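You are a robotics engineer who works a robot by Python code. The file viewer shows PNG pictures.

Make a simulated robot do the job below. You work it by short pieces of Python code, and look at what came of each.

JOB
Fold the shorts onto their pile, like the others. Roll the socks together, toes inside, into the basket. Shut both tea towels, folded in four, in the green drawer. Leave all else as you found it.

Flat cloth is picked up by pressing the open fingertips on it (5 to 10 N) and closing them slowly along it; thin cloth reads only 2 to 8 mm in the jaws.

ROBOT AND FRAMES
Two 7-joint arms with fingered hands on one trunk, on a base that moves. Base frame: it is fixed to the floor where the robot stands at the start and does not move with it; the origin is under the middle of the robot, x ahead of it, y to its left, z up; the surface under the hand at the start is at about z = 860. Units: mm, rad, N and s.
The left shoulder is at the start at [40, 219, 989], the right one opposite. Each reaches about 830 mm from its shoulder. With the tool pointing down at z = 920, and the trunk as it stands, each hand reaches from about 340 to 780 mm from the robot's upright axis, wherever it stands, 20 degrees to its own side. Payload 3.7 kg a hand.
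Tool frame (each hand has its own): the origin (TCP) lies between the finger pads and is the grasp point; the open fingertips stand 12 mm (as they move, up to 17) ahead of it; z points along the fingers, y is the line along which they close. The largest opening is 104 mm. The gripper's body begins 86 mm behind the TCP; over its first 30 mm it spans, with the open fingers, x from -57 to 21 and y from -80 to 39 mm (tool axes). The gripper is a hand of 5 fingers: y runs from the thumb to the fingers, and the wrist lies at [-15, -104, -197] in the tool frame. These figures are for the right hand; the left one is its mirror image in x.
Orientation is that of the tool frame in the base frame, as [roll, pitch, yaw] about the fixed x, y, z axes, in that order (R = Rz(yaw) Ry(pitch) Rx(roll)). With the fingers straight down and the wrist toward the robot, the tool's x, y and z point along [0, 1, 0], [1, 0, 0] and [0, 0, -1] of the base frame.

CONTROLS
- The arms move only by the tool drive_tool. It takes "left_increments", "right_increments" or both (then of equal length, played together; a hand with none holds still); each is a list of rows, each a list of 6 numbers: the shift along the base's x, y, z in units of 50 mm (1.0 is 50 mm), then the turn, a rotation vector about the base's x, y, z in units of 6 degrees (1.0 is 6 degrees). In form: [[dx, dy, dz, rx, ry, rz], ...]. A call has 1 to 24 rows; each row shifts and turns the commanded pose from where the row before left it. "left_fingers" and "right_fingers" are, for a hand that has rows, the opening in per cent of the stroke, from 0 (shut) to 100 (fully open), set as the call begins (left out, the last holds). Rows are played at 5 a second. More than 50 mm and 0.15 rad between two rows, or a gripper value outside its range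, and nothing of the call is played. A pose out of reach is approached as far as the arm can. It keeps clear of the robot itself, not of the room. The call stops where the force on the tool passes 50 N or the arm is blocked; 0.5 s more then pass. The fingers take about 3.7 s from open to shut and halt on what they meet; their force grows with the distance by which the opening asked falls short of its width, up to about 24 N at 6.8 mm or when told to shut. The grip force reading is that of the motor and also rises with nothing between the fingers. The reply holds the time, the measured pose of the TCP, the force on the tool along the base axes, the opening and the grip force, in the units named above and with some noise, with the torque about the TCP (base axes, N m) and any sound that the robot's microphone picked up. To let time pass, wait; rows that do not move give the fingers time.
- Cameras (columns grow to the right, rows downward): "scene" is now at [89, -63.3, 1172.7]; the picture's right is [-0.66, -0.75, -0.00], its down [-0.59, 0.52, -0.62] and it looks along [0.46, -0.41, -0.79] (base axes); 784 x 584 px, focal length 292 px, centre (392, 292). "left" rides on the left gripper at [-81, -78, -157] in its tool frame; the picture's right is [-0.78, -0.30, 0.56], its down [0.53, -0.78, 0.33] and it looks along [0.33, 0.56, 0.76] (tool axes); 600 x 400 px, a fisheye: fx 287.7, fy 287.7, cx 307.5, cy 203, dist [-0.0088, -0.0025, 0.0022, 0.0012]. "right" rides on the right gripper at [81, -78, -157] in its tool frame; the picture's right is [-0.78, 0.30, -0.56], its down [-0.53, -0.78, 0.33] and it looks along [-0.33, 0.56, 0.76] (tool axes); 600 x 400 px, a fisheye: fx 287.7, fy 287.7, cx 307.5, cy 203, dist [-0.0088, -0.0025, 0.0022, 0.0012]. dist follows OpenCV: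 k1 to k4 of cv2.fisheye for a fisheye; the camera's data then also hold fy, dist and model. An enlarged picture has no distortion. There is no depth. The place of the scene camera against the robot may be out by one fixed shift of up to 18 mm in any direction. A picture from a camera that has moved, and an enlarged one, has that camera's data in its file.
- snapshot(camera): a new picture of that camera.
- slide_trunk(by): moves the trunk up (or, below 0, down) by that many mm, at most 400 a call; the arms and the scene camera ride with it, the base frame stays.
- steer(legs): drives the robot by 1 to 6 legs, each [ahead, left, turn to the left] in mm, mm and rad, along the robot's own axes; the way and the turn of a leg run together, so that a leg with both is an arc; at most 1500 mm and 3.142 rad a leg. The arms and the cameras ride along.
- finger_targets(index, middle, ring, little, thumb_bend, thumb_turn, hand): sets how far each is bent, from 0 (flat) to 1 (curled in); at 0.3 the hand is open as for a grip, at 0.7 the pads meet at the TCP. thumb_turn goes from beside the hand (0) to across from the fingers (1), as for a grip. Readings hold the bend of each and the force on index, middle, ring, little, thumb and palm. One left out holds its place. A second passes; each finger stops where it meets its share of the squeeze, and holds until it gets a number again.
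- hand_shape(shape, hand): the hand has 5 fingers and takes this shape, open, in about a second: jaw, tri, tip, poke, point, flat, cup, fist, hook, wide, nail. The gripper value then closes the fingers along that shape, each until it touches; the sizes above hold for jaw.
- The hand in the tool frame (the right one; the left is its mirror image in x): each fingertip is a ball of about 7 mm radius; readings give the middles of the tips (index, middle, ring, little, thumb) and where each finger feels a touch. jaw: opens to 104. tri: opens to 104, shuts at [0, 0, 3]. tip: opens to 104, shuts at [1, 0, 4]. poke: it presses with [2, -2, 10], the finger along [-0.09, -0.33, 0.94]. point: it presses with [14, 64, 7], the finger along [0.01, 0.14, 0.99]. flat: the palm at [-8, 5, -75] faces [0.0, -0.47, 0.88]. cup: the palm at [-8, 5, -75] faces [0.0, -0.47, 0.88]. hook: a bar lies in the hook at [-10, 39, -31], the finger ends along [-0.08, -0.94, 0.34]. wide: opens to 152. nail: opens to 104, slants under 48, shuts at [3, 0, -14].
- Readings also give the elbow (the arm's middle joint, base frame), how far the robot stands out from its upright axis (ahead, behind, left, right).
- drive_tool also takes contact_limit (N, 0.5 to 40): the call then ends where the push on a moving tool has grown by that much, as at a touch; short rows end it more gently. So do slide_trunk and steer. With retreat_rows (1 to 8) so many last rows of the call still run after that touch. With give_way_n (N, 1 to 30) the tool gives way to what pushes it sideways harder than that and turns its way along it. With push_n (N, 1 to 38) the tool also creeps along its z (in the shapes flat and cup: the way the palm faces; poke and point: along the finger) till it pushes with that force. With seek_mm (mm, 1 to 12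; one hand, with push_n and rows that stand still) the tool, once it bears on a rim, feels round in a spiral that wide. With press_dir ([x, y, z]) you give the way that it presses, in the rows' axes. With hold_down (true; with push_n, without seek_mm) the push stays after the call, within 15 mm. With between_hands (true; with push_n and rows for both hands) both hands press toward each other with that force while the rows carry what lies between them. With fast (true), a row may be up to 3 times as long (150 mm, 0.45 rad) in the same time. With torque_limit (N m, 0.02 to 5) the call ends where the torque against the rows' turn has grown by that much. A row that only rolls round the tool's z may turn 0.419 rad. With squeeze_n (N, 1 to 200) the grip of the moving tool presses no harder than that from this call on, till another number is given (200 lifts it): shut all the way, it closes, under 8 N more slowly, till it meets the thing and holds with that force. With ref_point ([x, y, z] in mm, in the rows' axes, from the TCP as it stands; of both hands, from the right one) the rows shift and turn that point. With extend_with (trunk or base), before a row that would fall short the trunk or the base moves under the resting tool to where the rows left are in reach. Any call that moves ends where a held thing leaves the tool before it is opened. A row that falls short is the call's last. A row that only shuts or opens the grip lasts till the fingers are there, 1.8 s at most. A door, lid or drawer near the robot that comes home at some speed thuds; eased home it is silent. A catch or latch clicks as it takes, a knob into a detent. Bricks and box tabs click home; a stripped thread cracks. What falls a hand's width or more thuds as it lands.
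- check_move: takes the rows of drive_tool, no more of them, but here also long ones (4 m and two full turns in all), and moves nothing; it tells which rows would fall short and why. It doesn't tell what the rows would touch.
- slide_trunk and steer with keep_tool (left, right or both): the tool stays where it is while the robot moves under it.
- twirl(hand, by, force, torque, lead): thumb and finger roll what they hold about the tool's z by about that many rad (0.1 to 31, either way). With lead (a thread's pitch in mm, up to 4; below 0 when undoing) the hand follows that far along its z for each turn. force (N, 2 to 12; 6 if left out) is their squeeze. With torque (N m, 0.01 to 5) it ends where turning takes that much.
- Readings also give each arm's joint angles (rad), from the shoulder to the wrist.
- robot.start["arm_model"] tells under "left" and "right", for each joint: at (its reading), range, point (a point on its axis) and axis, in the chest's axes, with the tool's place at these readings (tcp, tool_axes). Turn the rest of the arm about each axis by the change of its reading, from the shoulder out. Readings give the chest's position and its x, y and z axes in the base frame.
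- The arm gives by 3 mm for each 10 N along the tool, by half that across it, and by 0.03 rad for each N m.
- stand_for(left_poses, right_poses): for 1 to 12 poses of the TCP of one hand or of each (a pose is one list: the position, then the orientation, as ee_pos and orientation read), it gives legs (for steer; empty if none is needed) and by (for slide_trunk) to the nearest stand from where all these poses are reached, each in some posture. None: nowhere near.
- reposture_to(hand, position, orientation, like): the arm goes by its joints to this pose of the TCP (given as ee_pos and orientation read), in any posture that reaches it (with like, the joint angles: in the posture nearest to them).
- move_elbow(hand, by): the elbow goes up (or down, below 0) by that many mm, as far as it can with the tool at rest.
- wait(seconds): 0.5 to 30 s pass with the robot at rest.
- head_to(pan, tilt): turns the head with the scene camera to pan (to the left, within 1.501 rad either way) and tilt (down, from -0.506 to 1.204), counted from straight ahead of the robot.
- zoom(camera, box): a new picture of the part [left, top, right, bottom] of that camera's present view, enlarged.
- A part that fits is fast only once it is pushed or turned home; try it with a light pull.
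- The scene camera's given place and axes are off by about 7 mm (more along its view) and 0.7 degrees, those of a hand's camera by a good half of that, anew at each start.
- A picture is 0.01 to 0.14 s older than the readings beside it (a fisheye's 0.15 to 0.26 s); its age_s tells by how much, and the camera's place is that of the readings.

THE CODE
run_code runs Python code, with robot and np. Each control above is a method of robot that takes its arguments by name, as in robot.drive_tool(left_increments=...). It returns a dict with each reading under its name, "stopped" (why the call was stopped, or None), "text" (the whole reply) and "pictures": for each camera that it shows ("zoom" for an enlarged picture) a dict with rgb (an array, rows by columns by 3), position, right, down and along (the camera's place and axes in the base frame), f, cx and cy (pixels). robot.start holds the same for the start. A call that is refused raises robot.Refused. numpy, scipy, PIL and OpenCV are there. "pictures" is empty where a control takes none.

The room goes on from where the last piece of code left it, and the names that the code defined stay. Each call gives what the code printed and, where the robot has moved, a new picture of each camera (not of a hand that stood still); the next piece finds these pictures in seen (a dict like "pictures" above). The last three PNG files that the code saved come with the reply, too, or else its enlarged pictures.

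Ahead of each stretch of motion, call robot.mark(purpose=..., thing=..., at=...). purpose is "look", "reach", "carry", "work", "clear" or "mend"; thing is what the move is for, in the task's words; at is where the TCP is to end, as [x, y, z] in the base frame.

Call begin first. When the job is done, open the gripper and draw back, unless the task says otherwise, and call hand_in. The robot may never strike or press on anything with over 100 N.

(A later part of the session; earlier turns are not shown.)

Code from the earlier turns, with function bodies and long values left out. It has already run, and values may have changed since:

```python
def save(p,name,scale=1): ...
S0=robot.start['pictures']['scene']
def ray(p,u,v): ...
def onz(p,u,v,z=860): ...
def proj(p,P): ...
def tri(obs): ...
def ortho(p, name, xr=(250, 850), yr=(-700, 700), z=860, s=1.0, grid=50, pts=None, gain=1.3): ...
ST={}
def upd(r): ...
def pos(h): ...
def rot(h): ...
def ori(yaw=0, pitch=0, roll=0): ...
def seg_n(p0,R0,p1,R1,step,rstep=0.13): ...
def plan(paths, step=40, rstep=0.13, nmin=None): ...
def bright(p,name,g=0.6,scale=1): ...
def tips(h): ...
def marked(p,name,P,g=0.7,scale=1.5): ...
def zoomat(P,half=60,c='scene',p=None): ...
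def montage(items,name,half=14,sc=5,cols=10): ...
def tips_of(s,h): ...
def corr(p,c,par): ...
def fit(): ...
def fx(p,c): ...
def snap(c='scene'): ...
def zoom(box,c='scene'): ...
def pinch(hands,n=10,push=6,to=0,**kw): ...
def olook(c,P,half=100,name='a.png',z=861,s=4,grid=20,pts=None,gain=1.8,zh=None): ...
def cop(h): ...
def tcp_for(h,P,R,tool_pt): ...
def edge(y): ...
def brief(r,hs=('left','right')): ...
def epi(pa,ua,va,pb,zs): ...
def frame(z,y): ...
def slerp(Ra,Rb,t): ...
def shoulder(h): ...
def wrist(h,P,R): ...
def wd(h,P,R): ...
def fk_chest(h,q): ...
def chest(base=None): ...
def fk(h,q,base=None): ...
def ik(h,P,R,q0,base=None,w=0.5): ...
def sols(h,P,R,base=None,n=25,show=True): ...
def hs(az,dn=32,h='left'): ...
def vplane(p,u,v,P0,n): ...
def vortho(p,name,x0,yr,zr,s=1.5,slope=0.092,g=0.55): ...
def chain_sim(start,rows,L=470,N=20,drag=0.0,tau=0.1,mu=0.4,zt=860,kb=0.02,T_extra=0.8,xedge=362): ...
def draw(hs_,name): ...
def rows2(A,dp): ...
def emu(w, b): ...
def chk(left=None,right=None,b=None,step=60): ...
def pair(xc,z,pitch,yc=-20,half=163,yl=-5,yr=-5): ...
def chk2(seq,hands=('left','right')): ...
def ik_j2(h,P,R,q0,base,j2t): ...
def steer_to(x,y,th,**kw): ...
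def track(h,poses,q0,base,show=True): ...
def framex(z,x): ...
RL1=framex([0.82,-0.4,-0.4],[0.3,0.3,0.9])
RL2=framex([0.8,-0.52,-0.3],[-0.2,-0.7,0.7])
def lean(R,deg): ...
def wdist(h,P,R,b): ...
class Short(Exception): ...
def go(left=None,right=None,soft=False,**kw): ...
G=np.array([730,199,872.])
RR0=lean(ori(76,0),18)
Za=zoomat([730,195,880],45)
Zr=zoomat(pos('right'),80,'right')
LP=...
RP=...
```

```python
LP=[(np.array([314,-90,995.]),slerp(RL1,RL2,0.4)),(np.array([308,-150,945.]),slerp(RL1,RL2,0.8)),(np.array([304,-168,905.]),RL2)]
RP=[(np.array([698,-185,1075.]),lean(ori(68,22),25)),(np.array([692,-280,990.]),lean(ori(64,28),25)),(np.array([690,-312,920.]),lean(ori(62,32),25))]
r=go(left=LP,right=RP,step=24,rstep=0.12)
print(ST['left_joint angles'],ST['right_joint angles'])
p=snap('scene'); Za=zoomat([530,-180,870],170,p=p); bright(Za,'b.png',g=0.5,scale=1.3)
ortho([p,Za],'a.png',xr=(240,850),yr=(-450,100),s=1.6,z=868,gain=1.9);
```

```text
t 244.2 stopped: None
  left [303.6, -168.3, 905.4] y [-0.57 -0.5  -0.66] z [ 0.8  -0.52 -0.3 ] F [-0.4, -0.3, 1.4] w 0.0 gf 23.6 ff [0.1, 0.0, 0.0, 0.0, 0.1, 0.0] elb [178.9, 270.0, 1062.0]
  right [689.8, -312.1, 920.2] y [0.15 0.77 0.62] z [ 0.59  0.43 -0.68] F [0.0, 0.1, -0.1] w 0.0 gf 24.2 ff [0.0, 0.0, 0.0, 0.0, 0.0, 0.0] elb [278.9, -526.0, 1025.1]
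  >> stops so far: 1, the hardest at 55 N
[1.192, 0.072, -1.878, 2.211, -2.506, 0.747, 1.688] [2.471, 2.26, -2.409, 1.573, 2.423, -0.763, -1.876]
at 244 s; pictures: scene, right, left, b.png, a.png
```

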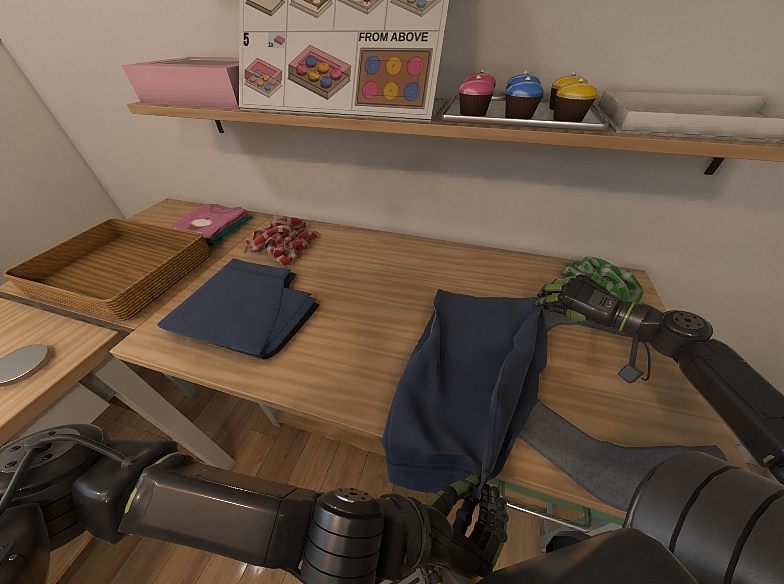

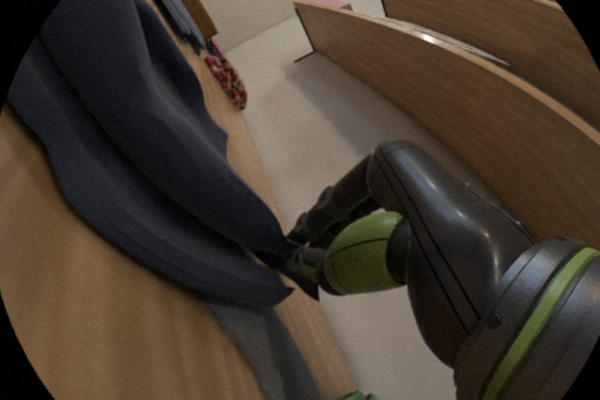

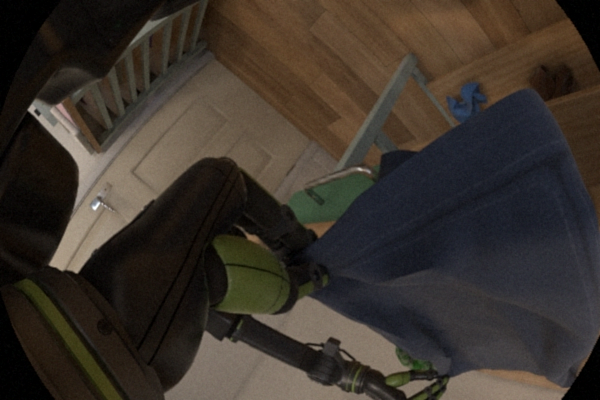

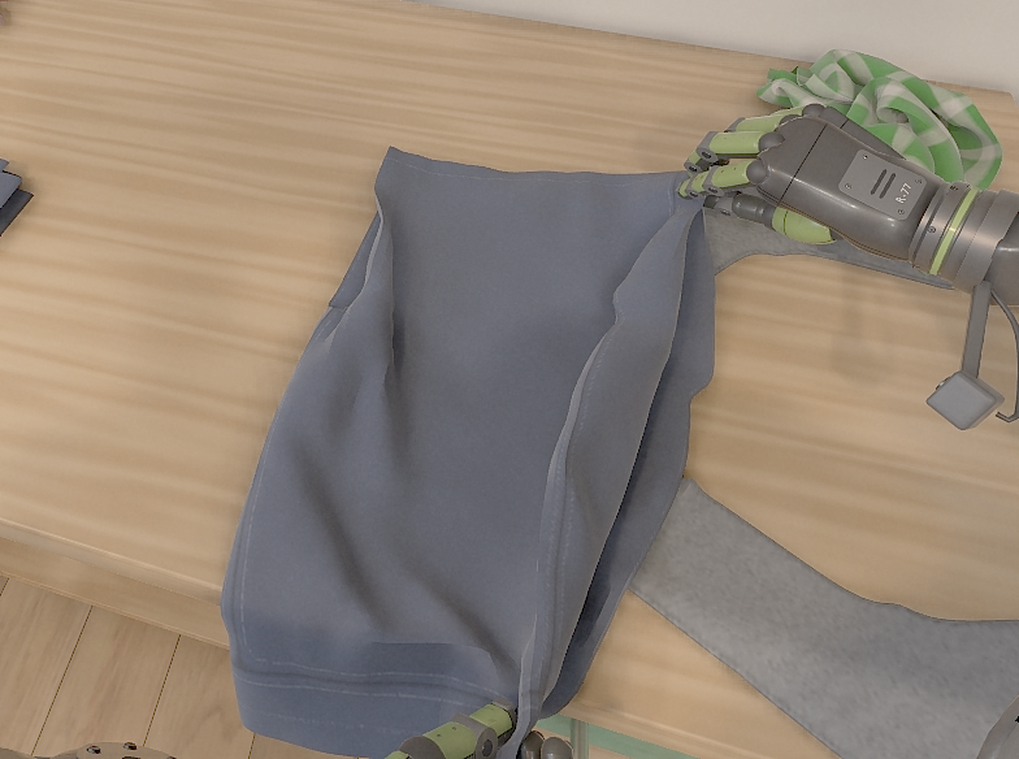

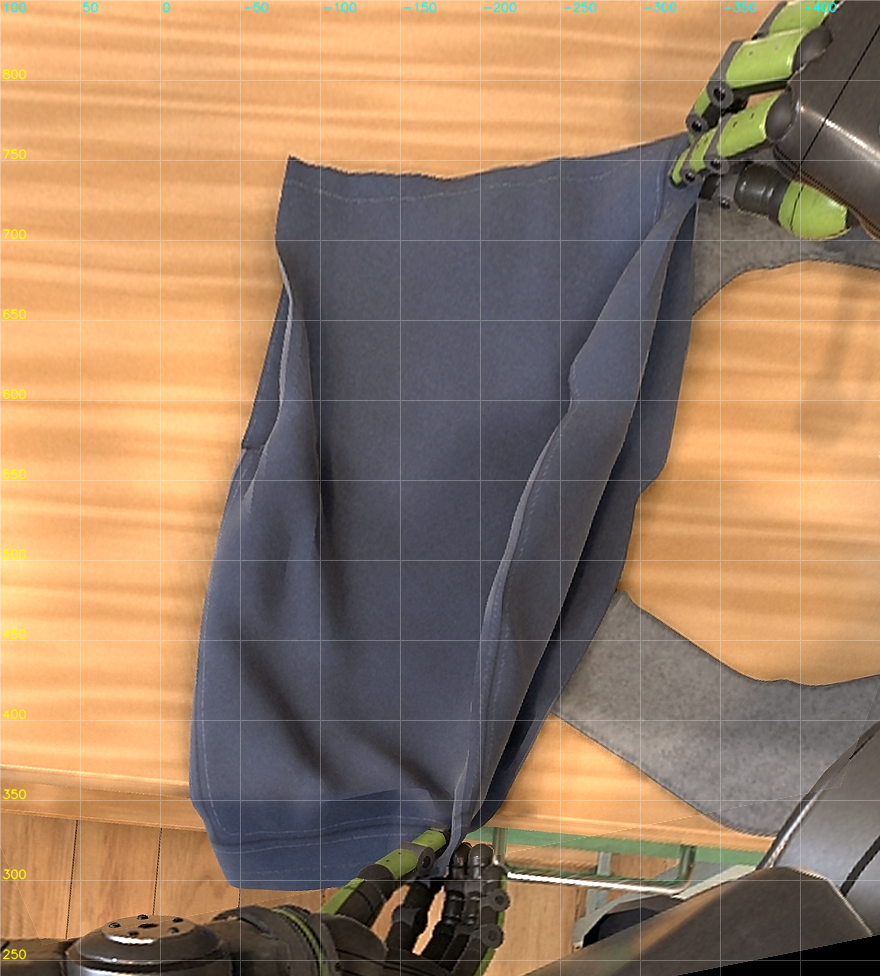

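```python
RL3=framex([0.8,-0.55,-0.22],[-0.35,-0.8,0.45])
LP=[(np.array([306,-178,878.]),RL3)]
RP=[(np.array([692,-326,886.]),lean(ori(55,45),20))]
for rp in (RP,[(np.array([692,-326,886.]),lean(ori(58,36),24))]):
    try:
        r=go(left=LP,right=rp,step=10,rstep=0.08); break
    except Short as e: print(e)
p=snap('scene'); Za=zoomat([530,-180,870],170,p=p); bright(Za,'b.png',g=0.5,scale=1.3)
```

```text
t 246.2 stopped: None
  left [305.6, -177.7, 877.4] y [-0.44 -0.29 -0.85] z [ 0.8  -0.56 -0.22] F [-0.9, -0.2, 1.8] w 0.0 gf 24.2 ff [0.0, 0.0, 0.1, 0.0, 0.0, 0.0] elb [171.1, 245.8, 1020.1]
  right [691.3, -325.5, 886.4] y [0.14 0.6  0.79] z [ 0.62  0.57 -0.54] F [0.1, 0.4, 0.8] w 0.0 gf 23.6 ff [0.1, 0.0, 0.1, 0.1, 0.0, 0.0] elb [276.0, -486.1, 971.0]
  >> stops so far: 1, the hardest at 55 N
at 246 s; pictures: scene, right, left, b.png
```

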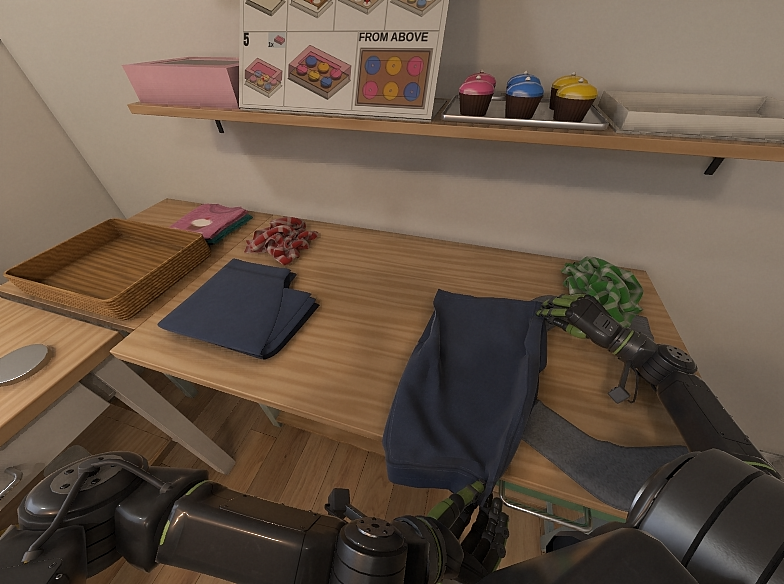

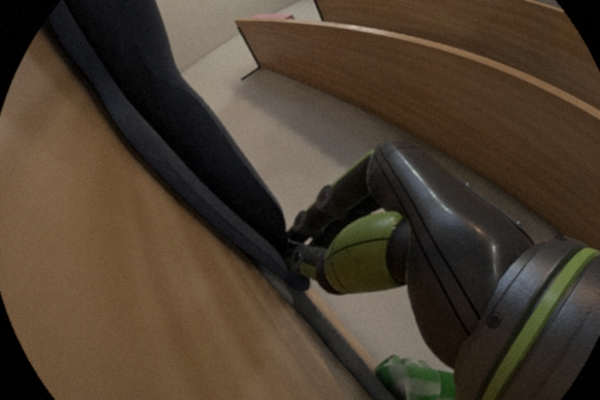

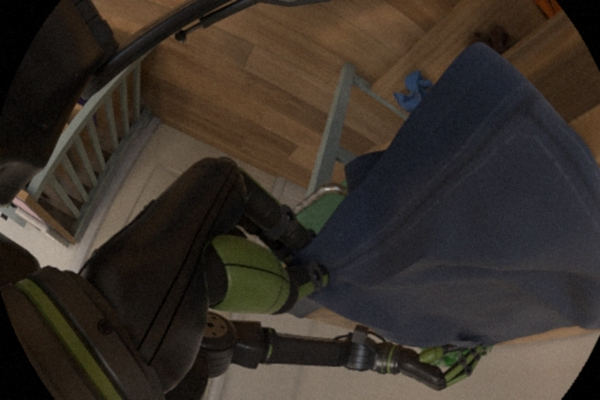

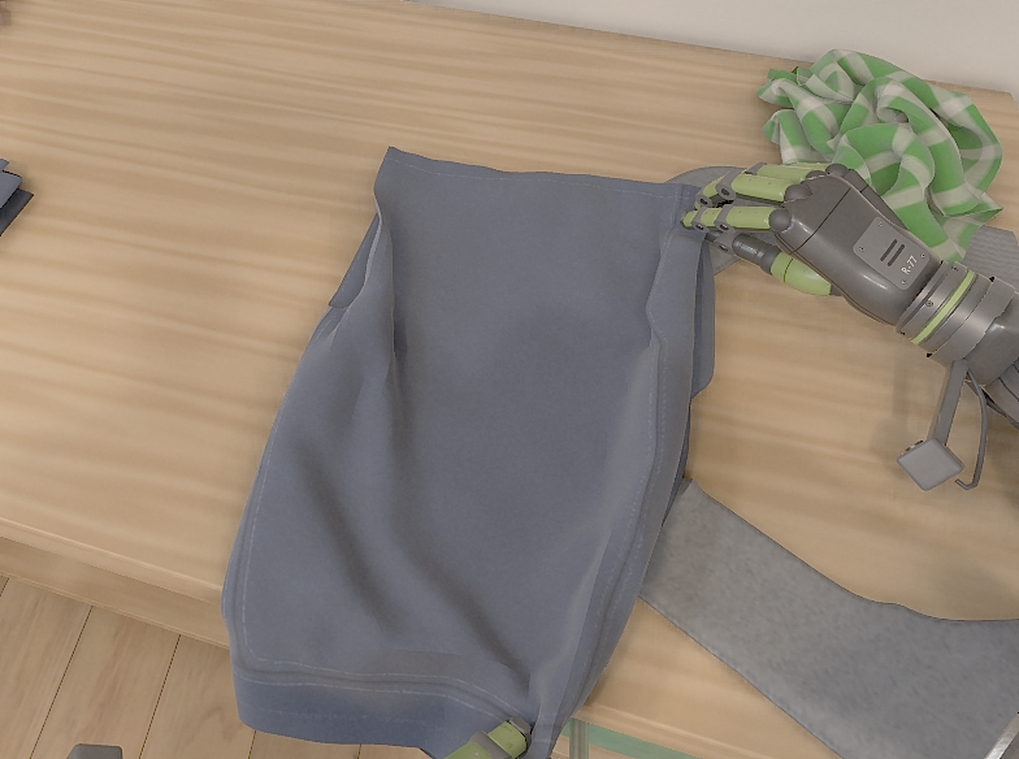

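```python
robot.mark(purpose='clear',thing='the shorts',at=[650,-400,950])
pl,pr=pos('left'),pos('right')
L_=[(pl,None),(pl+[-38,10,4],None),(pl+[-42,25,10],None)]
R_=[(pr+[0,-2,7],None),(pr+[-14,-38,16],None),(pr+[-40,-70,60],None)]
r=go(left=L_,right=R_,step=14,nmin=[4,3,3],lf=32,rf=30)
p=snap('scene'); Za=zoomat([530,-180,870],170,p=p); bright(Za,'b.png',g=0.5,scale=1.3)
ortho([p,Za],'a.png',xr=(240,850),yr=(-450,100),s=1.6,z=868,gain=1.9);
```

```text
Traceback (most recent call last):
  File "code95", line 6, in <module>
    r=go(left=L_,right=R_,step=14,nmin=[4,3,3],lf=32,rf=30)
  File "code82", line 11, in go
    raise Short('not moved: '+' | '.join(l for l in c['text'].split('\n') if 'fingertips' not in l))
Short: not moved: left hand would fall short: row 6, 7 (row 6: the arm would meet the robot's body; short by 13.0 mm and 0.0 rad; no clear posture reaches the last pose from here; it does with the base -71.0 mm ahead and 71.0 to the left; it does with the tool turned by [-0.157, -0.192, -0.07] rad about the base axes; with extend_with the robot looks for a place from which the rows are in reach)
at 246 s; pictures: scene
```

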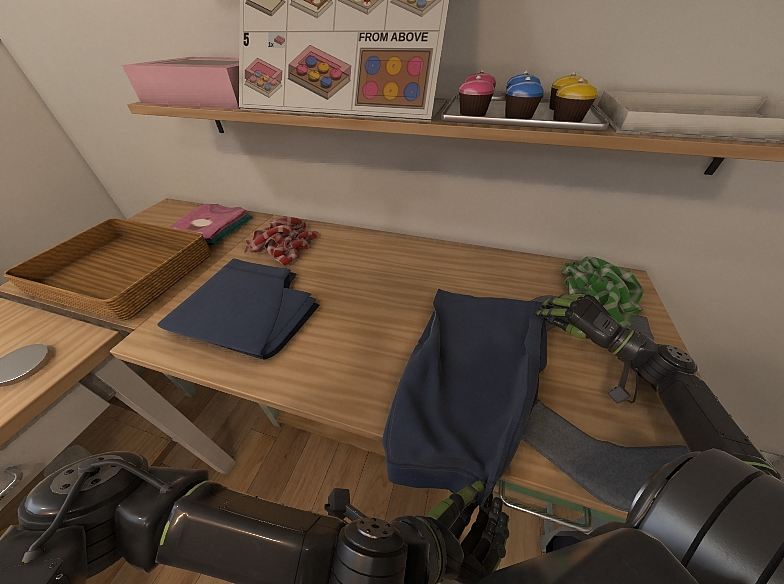

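```python
L_=[(pl,None),(pl+[-12,4,3],None),(pl+[-14,5,4],None)]
R_=[(pr+[0,-2,7],None),(pr+[-14,-38,16],None),(pr+[-30,-65,90],None)]
r=go(left=L_,right=R_,step=16,nmin=[4,3,3],lf=32,rf=30)
r=steer_to(-90,-100,0.649); brief(r)
p=snap('scene'); Za=zoomat([530,-180,870],150,p=p); bright(Za,'b.png',g=0.5,scale=1.3)
ortho([p,Za],'a.png',xr=(240,850),yr=(-450,100),s=1.6,z=868,gain=1.9);
```

```text
t 251.3 stopped: None
  left [291.5, -172.6, 881.9] y [-0.43 -0.29 -0.86] z [ 0.8  -0.56 -0.22] F [-0.7, -0.2, 1.7] w 31.5 gf 0.1 ff [0.0, 0.0, 0.1, 0.0, 0.1, 0.0] elb [154.9, 249.9, 1003.9]
  right [661.6, -390.6, 976.1] y [0.14 0.6  0.79] z [ 0.62  0.56 -0.54] F [0.3, 0.0, 0.2] w 32.8 gf 0.1 ff [0.0, 0.0, 0.0, 0.0, 0.0, 0.0] elb [244.0, -526.9, 1014.9]
  >> stops so far: 1, the hardest at 55 N
base [-89.8, -99.1, 0.65] None
t 253.2 stopped: None
  left [154.4, -162.0, 882.1] y [-0.43 -0.29 -0.86] z [ 0.8  -0.56 -0.22] F [-0.8, -0.1, 1.8] w 31.2 gf 0.0 ff [0.0, 0.0, 0.0, 0.0, 0.1, 0.0] elb [18.0, 259.9, 1004.0]
  right [523.7, -379.5, 976.0] y [0.14 0.6  0.79] z [ 0.62  0.56 -0.54] F [0.2, -0.5, 0.0] w 32.8 gf 0.1 ff [0.1, 0.0, 0.0, 0.0, 0.0, 0.1] elb [106.0, -515.9, 1015.2]
  >> stops so far: 1, the hardest at 55 N
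at 253 s; pictures: scene, right, left, b.png, a.png
```

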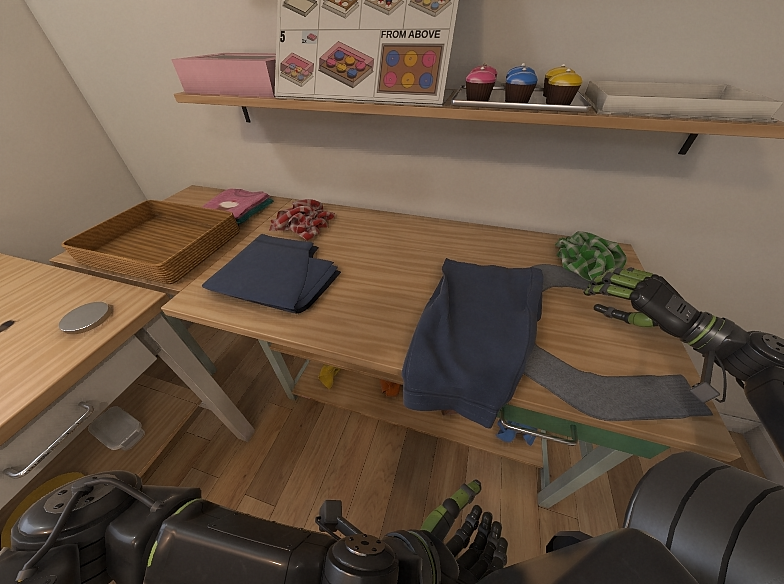

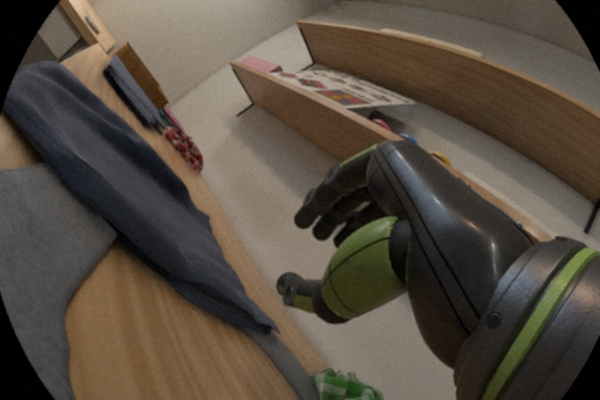

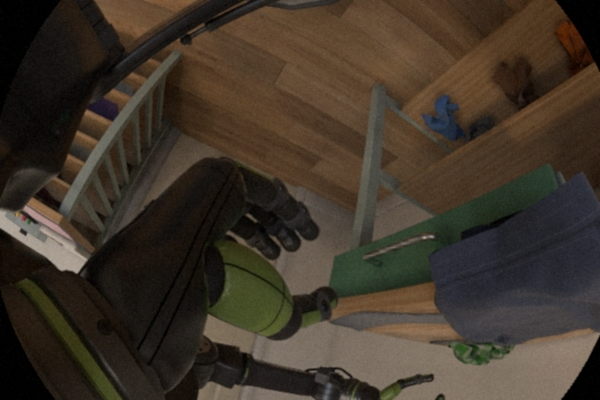

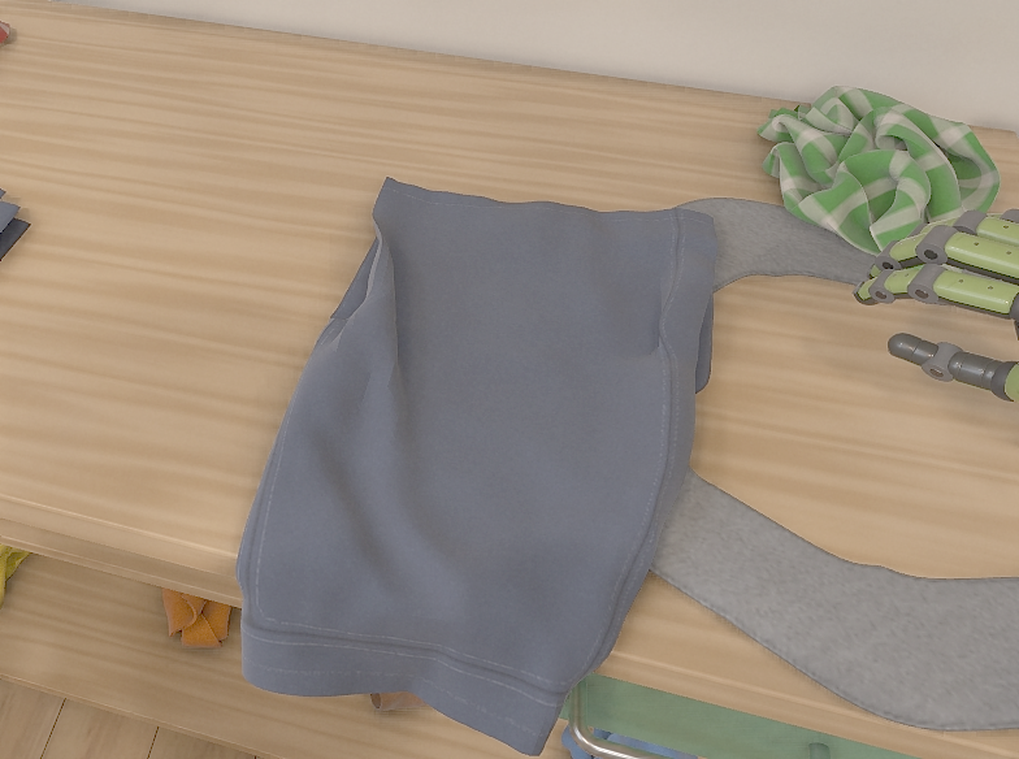

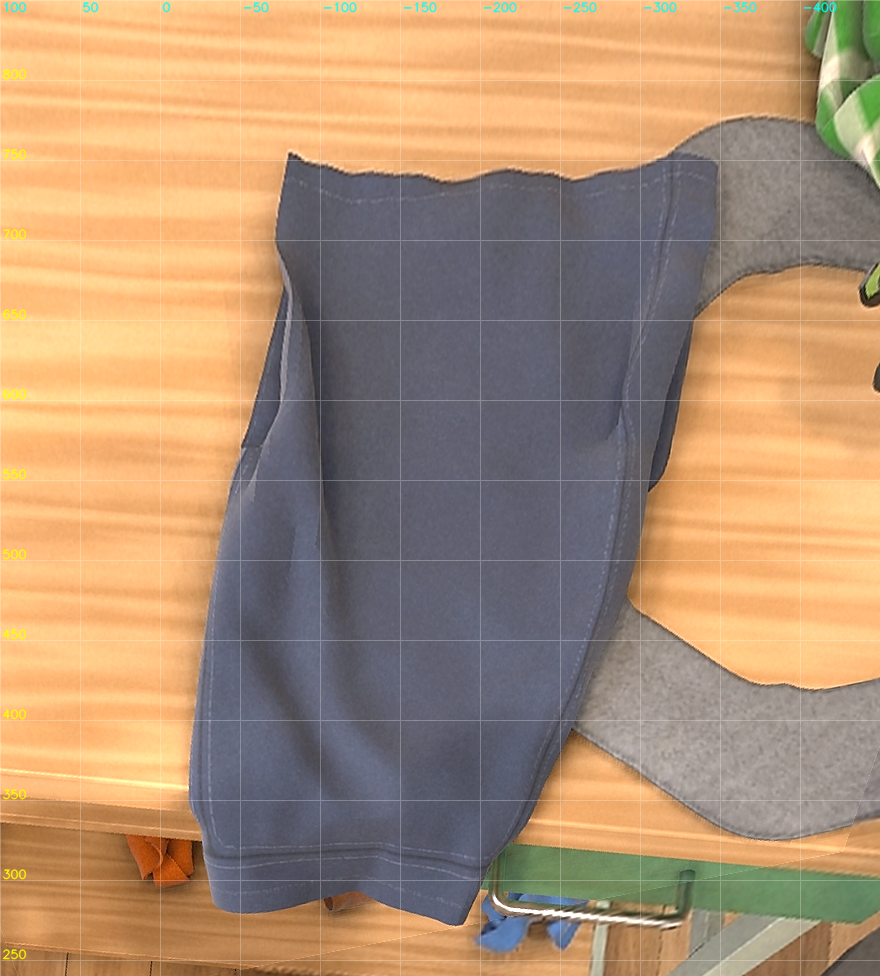

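```python
Zl=zoom([410,140,600,330],'left'); bright(Zl,'b.png',g=0.5,scale=1.5)
Za=zoom([390,370,530,474]); bright(Za,'a.png',g=0.5,scale=1.2)
print('door',onz(fx(S0,'scene'),540,255,0).round(),onz(fx(S0,'scene'),620,305,0).round())
pl_=snap('left'); print('rack',onz(pl_,172,128,0).round(),onz(pl_,112,280,0).round())
```

```text
door [  441. -1460.     0.] [   -7. -1440.     0.]
rack [ -445. -1431.     0.] [ -34095. -109891.       0.]
at 253 s; pictures: b.png, a.png
```

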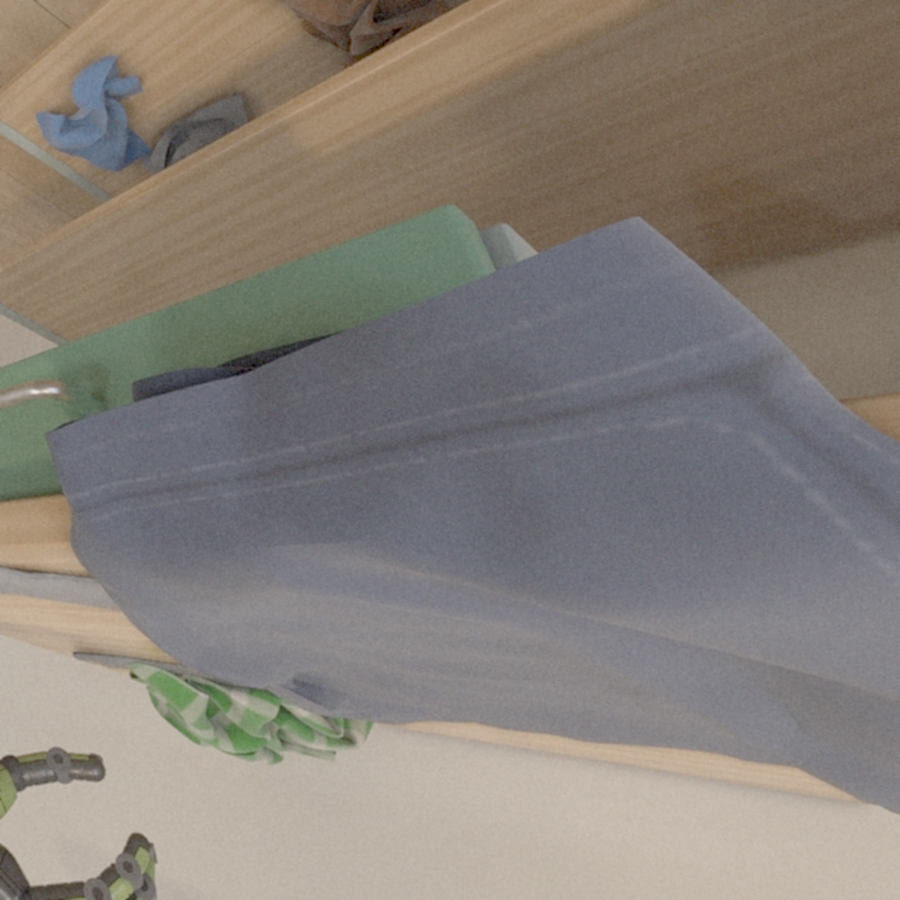

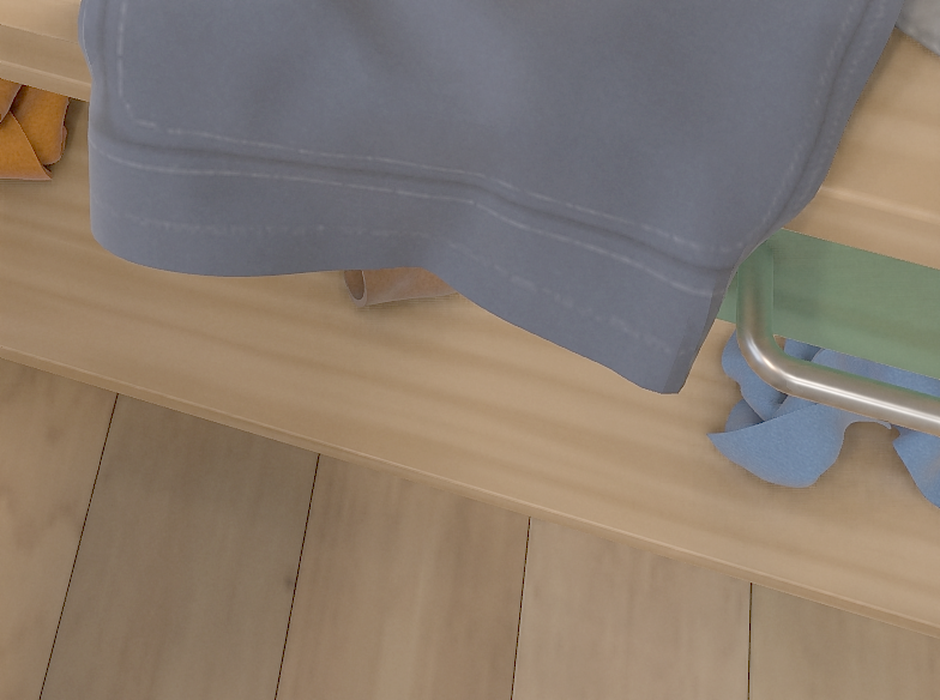

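```python
print('top corner',tri([(Za,672/1.2,393/1.2),(Zl,47/1.5,433/1.5)]))
print('top band seam',tri([(Za,725/1.2,272/1.2),(Zl,73/1.5,507/1.5)]))
print('top kink',tri([(Za,425/1.2,269/1.2),(Zl,245/1.5,373/1.5)]))
print('fold corner',tri([(Za,105/1.2,250/1.2),(Zl,638/1.5,218/1.5)]))
print('fold seam',tri([(Za,95/1.2,135/1.2),(Zl,775/1.5,345/1.5)]))
d=ray(Zl,134/1.5,382/1.5);o=Zl['position']
for x in (300,315,330,345): print((o+d*(x-o[0])/d[0]).round())
```

```text
top corner (array([ 291.6, -198.5,  823.4]), array([0.8, 0.8]))
top band seam (array([ 316.9, -208.6,  848.8]), array([0.9, 0.9]))
top kink (array([ 325.4, -131.2,  801.4]), array([0.5, 0.5]))
fold corner (array([317.3, -31.3, 793.8]), array([2.3, 2.3]))
fold seam (array([337.8, -25.7, 824.5]), array([0.5, 0.5]))
[ 300. -160.  806.]
[ 315. -172.  796.]
[ 330. -185.  786.]
[ 345. -197.  777.]
at 253 s; pictures: none, as the robot has not moved
```

```python
YL,YR=-35,8
def LR(xl,zl,xr,zr,pitch,yl=-42,yr=-178): return ((np.array([xl,yl,zl],float),ori(YL,pitch)),(np.array([xr,yr,zr],float),ori(YR,pitch)))
z0=ST['chest position'][2]
b1=(-170,-85,-0.092,1040-z0); b2=(80,-108,-0.092,1140-z0)
pre=LR(250,830,235,830,88,yl=0,yr=-185)
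seq=[(pre,b1),(LR(345,825,332,825,88),b1),(LR(300,850,295,850,75),b1),(LR(340,950,330,950,55),b1),(LR(410,1020,398,1020,40),b1),(LR(660,1020,648,1020,30,-65,-201),b2),(LR(740,970,728,970,15,-72,-208),b2),(LR(785,895,773,895,5,-76,-212),b2)]
print(ST['left_joint angles'],ST['right_joint angles'],z0)
chk2(seq)
bb=(b1[0],b1[1],b1[2],1040)
sols('left',*seq[1][0][0],base=bb); print(); sols('right',*seq[1][0][1],base=bb);
```

```text
[0.986, 0.068, -1.885, 2.227, -2.712, 0.997, 1.377] [2.416, 2.377, -2.15, 1.464, 2.608, -1.04, -1.885] 1184.0
right hand would fall short: row 1, 2, 3, 4, 5, 6, 7, 8 (row 1: joint 2, 5 at its end (1 is at the shoulder); short by 378.0 mm and 0.454 rad; another posture of the arm reaches the last pose; with extend_with the robot looks for a place from which the rows ar
0.82 [ 0.27  0.61 -0.85  1.69  0.88  0.79 -0.33] [-10. 293. 785.]
0.82 [ 0.11  0.45 -0.57  1.69  0.5   0.64 -0.07] [-48. 256. 754.]
0.81 [ 0.09  0.41 -0.51  1.69  0.39  0.62  0.01] [-56. 245. 748.]
0.78 [ 0.07  0.38 -0.46  1.69  0.3   0.6   0.08] [-62. 236. 743.]
0.73 [ 0.88  0.76 -1.73  1.69  1.46  1.27 -0.57] [ 95. 317. 882.]
0.42 [ 0.79  0.76 -1.6   1.69 -1.75 -1.2   2.58] [ 80. 319. 868.]
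0.42 [ 0.78  0.76 -1.58  1.69 -1.76 -1.19  2.58] [ 78. 319. 866.]
0.42 [-0.03  0.01 -0.07  1.69 -0.6   0.67  0.77] [-100.  134.  722.]

0.81 [ 0.43  0.5  -1.17  1.7  -1.79 -1.08  2.16] [ -37. -452.  783.]
0.81 [ 0.41  0.49 -1.14  1.7  -1.81 -1.06  2.17] [ -41. -449.  780.]
0.72 [ 0.65  0.55 -1.47  1.7  -1.61 -1.29  2.13] [   7. -468.  819.]
0.71 [ 0.13  0.31 -0.73  1.7   0.94  0.75 -0.79] [-102. -393.  739.]
0.67 [ 0.7   0.55 -1.54  1.7  -1.57 -1.34  2.13] [  17. -470.  827.]
0.64 [ 0.13  0.3  -0.72  1.7  -2.22 -0.75  2.36] [-104. -391.  739.]
0.57 [ 0.81  0.55 -1.68  1.7   1.65  1.44 -1.  ] [  37. -471.  845.]
0.52 [-0.    0.11 -0.48  1.7   0.49  0.59 -0.48] [-136. -334.  725.]
at 253 s; pictures: scene
```

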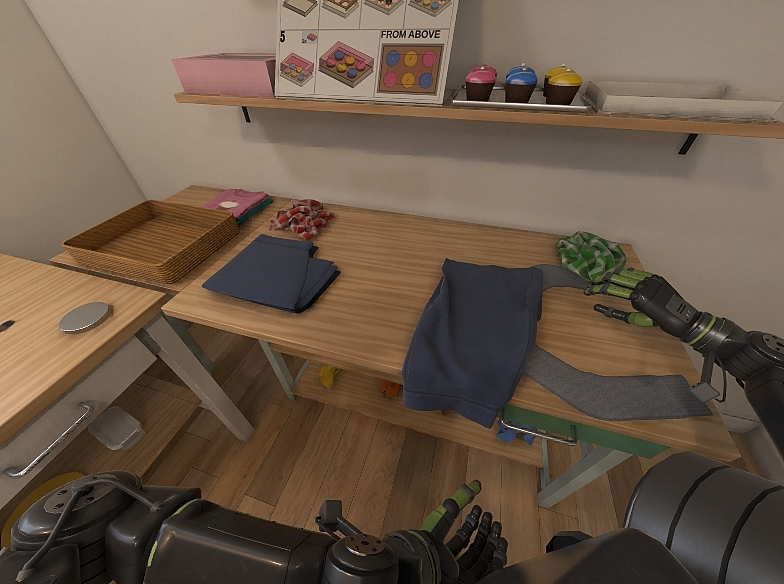

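```python
robot.mark(purpose='reach',thing='the shorts (waistband, all layers)',at=[240,-185,830])
r=steer_to(-170,-85,-0.092); brief(r)
r=upd(robot.head_to(pan=0.0,tilt=0.72))
def repo(h,P,R,likes):
    for like in likes:
        q,e=ik(h,np.array(P,float),R,np.array(like,float))
        try:
            r=upd(robot.reposture_to(hand=h,position=list(map(float,P)),orientation=R.as_euler('xyz').tolist(),like=q.tolist())); brief(r,(h,)); print(ST[h+'_joint angles']); return r
        except robot.Refused as ex: print('refused',q.round(2),ex)
    raise Short('no way')
Lpre=(np.array([240,10,975.]),ori(YL,80)); Rpre=(np.array([200,-215,975.]),ori(YR,80))
r=go(left=[([170,-110,930],slerp(rot('left'),Lpre[1],0.4)),Lpre],step=40)
qa=np.array(ST['right_joint angles'])
for like in ([0.3,0.5,-0.9,2.2,1.2,0.8,-0.9],[0.7,0.8,-1.4,2.2,1.7,1.2,-1.0]):
    q,e=ik('right',*Rpre,np.array(like)); pth=np.array([fk('right',qa+(q-qa)*t)[0] for t in np.linspace(0,1,9)]); print(q.round(2),round(e,1),pth.round().tolist())
```

```text
base [-170.0, -86.3, -0.104] None
t 256.1 stopped: None
  left [-34.0, -296.6, 881.9] y [-0.51  0.08 -0.86] z [ 0.21 -0.95 -0.22] F [-0.8, 0.5, 1.9] w 31.2 gf 0.1 ff [0.1, 0.1, 0.0, 0.0, 0.1, 0.0] elb [155.1, 106.0, 1003.9]
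  right [87.8, -707.4, 976.2] y [0.51 0.34 0.79] z [ 0.84 -0.01 -0.54] F [0.3, -0.4, 0.0] w 32.8 gf 0.2 ff [0.0, 0.0, 0.0, 0.0, 0.0, 0.0] elb [-311.0, -521.9, 1014.9]
  >> stops so far: 1, the hardest at 55 N
t 262.8 stopped: None
  left [240.7, 11.3, 975.3] y [ 0.14 -0.1   0.98] z [ 0.8  -0.57 -0.17] F [0.3, -0.3, 1.5] w 31.2 gf 0.0 ff [0.0, 0.1, 0.1, 0.0, 0.0, 0.0] elb [55.0, 382.9, 1079.9]
  >> stops so far: 1, the hardest at 55 N
[-0.1   0.69 -0.92  2.19  1.26  0.92 -1.14] 0.0 [[88.0, -706.0, 978.0], [106.0, -744.0, 999.0], [166.0, -740.0, 1012.0], [245.0, -680.0, 996.0], [306.0, -565.0, 952.0], [320.0, -422.0, 909.0], [291.0, -293.0, 900.0], [245.0, -217.0, 931.0], [200.0, -215.0, 975.0]]
[ 0.45  0.83 -1.56  2.19  1.5   1.36 -1.23] 0.0 [[88.0, -706.0, 978.0], [115.0, -743.0, 987.0], [167.0, -748.0, 997.0], [235.0, -707.0, 993.0], [295.0, -619.0, 970.0], [323.0, -495.0, 939.0], [306.0, -365.0, 924.0], [258.0, -263.0, 939.0], [200.0, -215.0, 975.0]]
at 263 s; pictures: scene, right, left
```

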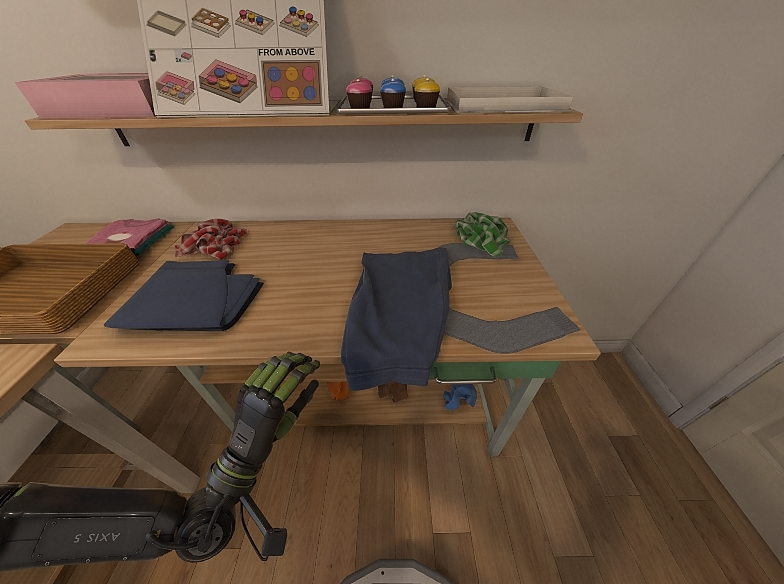

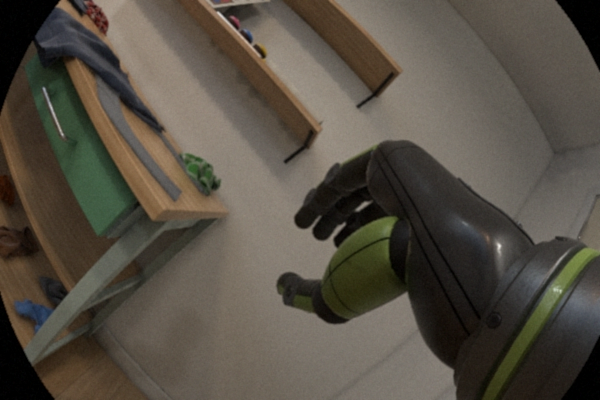

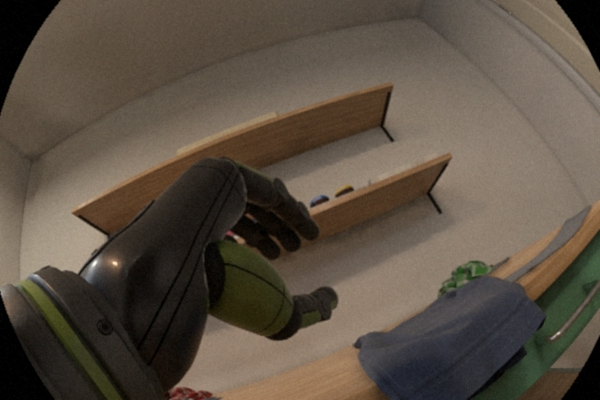

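```python
Rpre=(np.array([190,-225,1030.]),ori(YR,80))
q,e=ik('right',*Rpre,np.array([0.6,0.9,-1.5,2.2,1.6,1.2,-1.1])); pth=np.array([fk('right',qa+(q-qa)*t)[0] for t in np.linspace(0,1,9)]); print(q.round(2),round(e,1),pth.round().tolist())
assert pth[:,2].min()>940
r=repo('right',*Rpre,[q])
r=upd(robot.slide_trunk(by=-140)); brief(r)
Lpre=(np.array([262,5,835.]),ori(YL,88)); Rpre=(np.array([235,-185,835.]),ori(YR,88))
r=go(left=[Lpre],right=[Rpre],step=15,lf=100,rf=100,nmin=10)
print(ST['left_joint angles'],ST['right_joint angles'])
Zl=zoomat([330,-60,810],110,'left'); bright(Zl,'a.png',g=0.5,scale=1.3)
Zr=zoomat([320,-160,810],110,'right'); bright(Zr,'b.png',g=0.5,scale=1.3)
```

```text
[ 0.49  0.92 -1.53  2.39  1.58  1.33 -1.35] 0.0 [[88.0, -706.0, 978.0], [118.0, -734.0, 993.0], [170.0, -729.0, 1005.0], [234.0, -680.0, 1004.0], [288.0, -587.0, 987.0], [307.0, -466.0, 967.0], [288.0, -344.0, 964.0], [241.0, -257.0, 989.0], [190.0, -225.0, 1030.0]]
t 267.9 stopped: None
  right [190.3, -224.5, 1030.5] y [0.17 0.03 0.98] z [ 0.97  0.14 -0.18] F [0.3, -0.5, 0.2] w 32.8 gf 0.0 ff [0.0, 0.0, 0.1, 0.1, 0.0, 0.0] elb [-84.0, -554.0, 996.9]
  >> stops so far: 1, the hardest at 55 N
[0.45, 0.916, -1.487, 2.396, 1.58, 1.297, -1.367]
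t 270.1 stopped: None
  left [242.1, 12.4, 835.7] y [ 0.14 -0.1   0.98] z [ 0.8  -0.57 -0.17] F [0.3, -0.4, 1.7] w 31.2 gf 0.0 ff [0.0, 0.1, 0.0, 0.0, 0.0, 0.0] elb [57.0, 383.0, 941.1]
  right [189.3, -224.7, 890.6] y [0.17 0.03 0.98] z [ 0.97  0.14 -0.18] F [0.4, -0.4, 0.2] w 32.8 gf 0.1 ff [0.0, 0.0, 0.0, 0.1, 0.0, 0.0] elb [-87.1, -554.0, 856.1]
  >> stops so far: 1, the hardest at 55 N
t 273.1 stopped: None
  left [261.2, 4.0, 833.7] y [ 0.03 -0.02  1.  ] z [ 0.82 -0.57 -0.04] F [0.0, -0.5, 1.5] w 97.9 gf 0.0 ff [0.0, 0.0, 0.1, 0.1, 0.0, 0.0] elb [75.1, 359.1, 919.2]
  right [235.4, -184.3, 833.7] y [0.03 0.   1.  ] z [ 0.99  0.14 -0.03] F [0.3, -0.6, 0.4] w 97.5 gf 0.1 ff [0.0, 0.0, 0.0, 0.0, 0.0, 0.1] elb [-54.1, -495.9, 809.1]
  >> stops so far: 1, the hardest at 55 N
[0.935, 0.949, -1.997, 1.969, -1.73, -1.48, 2.45] [0.45, 0.66, -1.475, 1.972, 1.384, 1.339, -1.15]
at 274 s; pictures: scene, right, left, a.png, b.png
```

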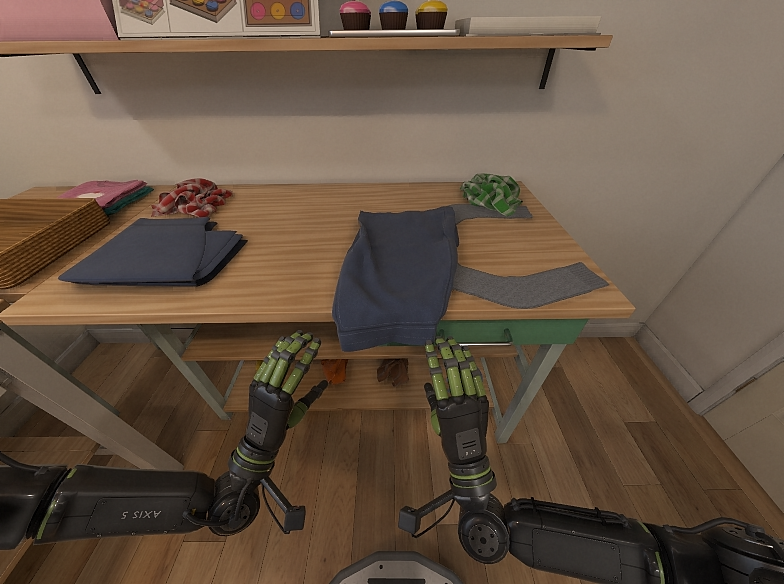

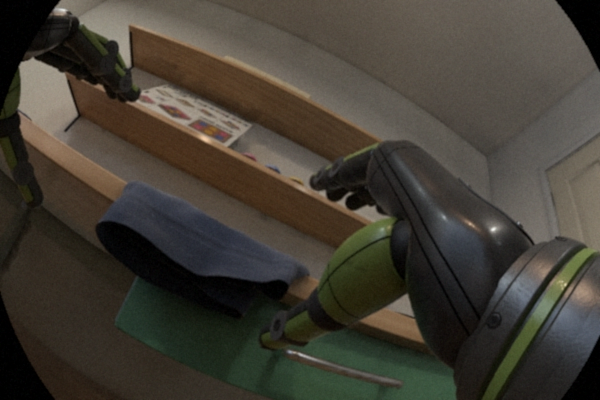

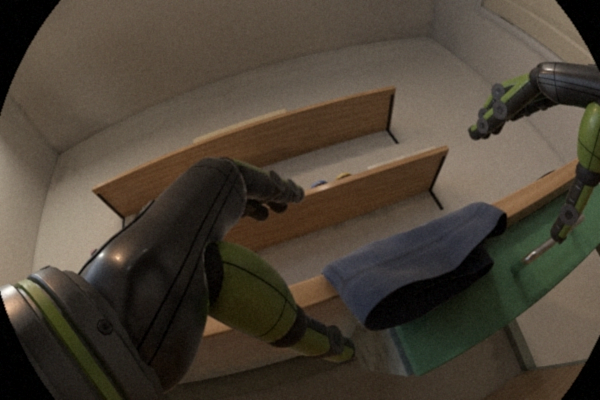

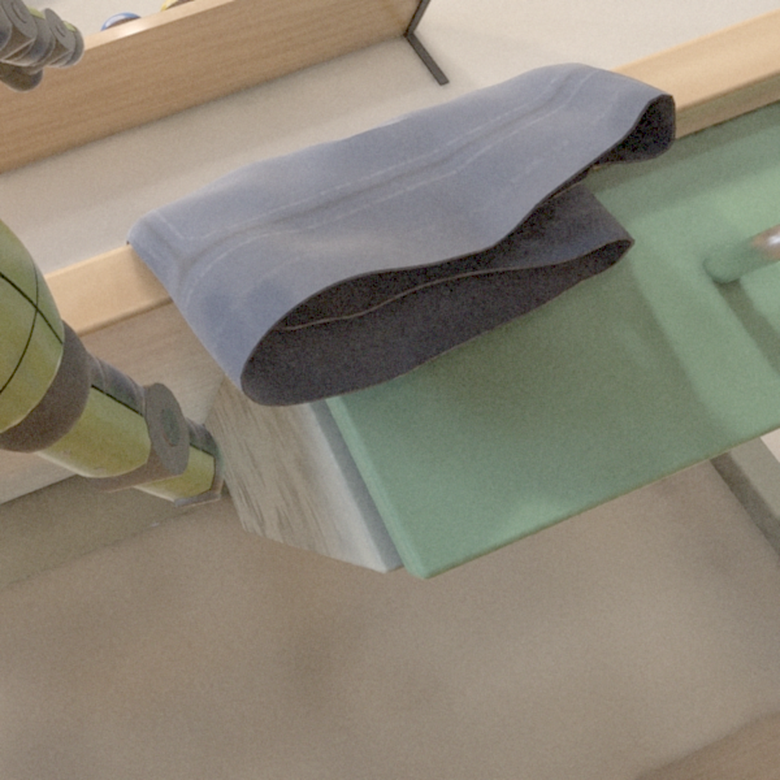

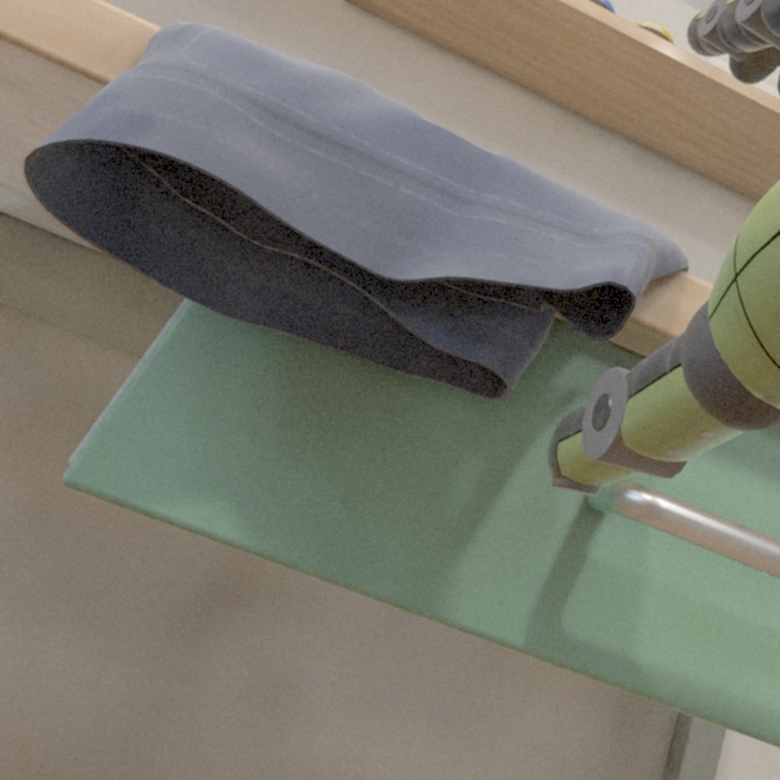

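```python
def T(a,b,sa=1.3,sb=1.3): return tri([(Zl,a[0]/sa,a[1]/sa),(Zr,b[0]/sb,b[1]/sb)])
print('B',T((633,243),(508,390))); print('A',T((670,105),(630,295))); print('drawer BL',T((427,577),(65,482))); print('mount',T((718,265),(602,495)))
def curve(pa,A,pb,B):
    # match points of polyline A (picture pa) to polyline B (picture pb) by the nearest rays
    B=np.array(B,float); t=np.linspace(0,len(B)-1,300); Bi=np.c_[np.interp(t,range(len(B)),B[:,0]),np.interp(t,range(len(B)),B[:,1])]
    for a in A:
        e=[tri([(pa,*a),(pb,*b)]) for b in Bi]; k=int(np.argmin([x[1][0] for x in e])); print(a,e[k])
curve(Zl,np.array([(245,385),(275,405),(330,398),(400,375),(500,325),(580,280)])/1.3,Zr,np.array([(26,165),(40,200),(90,243),(185,297),(250,322),(350,353),(420,375),(500,397)])/1.3)
```

```text
B (array([ 330.4, -183.3,  788.5]), array([0.6, 0.6]))
A (array([ 294.2, -200.2,  822.8]), array([2.1, 2.1]))
drawer BL (array([383. , -76.5, 720.4]), array([1.6, 1.6]))
mount (array([ 368. , -241.3,  772.5]), array([0.2, 0.2]))
[188.46153846 296.15384615] (array([334.1, -31.9, 789.6]), array([0., 0.]))
[211.53846154 311.53846154] (array([394.5, -54.4, 784.4]), array([0., 0.]))
[253.84615385 306.15384615] (array([385. , -73.4, 780.5]), array([1.2, 1.2]))
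[307.69230769 288.46153846] (array([332.7, -81.2, 777.4]), array([1.2, 1.2]))
[384.61538462 250.        ] (array([261. , -78.9, 775.8]), array([0., 0.]))
[446.15384615 215.38461538] (array([222.3, -75.7, 776.3]), array([0., 0.]))
at 274 s; pictures: none, as the robot has not moved
```

```python
for h in ('left','right'):
    r=upd(robot.finger_targets(index=0.15,middle=0.15,ring=0.15,little=0.15,thumb_bend=0.7,thumb_turn=1.0,hand=h)); print(h,ST[h+'_fingertips'],ST[h+'_bend'])
Za=zoom([230,300,530,523]); bright(Za,'a.png',g=0.6)
```

```text
left [[-8.5, 78.1, -7.6], [10.8, 83.9, -2.8], [29.9, 80.4, -9.1], [48.0, 66.6, -25.1], [0.4, -8.9, 2.8]] [0.15, 0.15, 0.15, 0.17, 0.79, 1.0]
right [[8.1, 75.5, -6.2], [-11.1, 84.8, -3.8], [-29.9, 80.1, -9.9], [-48.4, 65.7, -26.4], [0.2, -8.0, 3.0]] [0.18, 0.15, 0.15, 0.16, 0.75, 1.0]
at 278 s; pictures: scene, right, left, a.png
```

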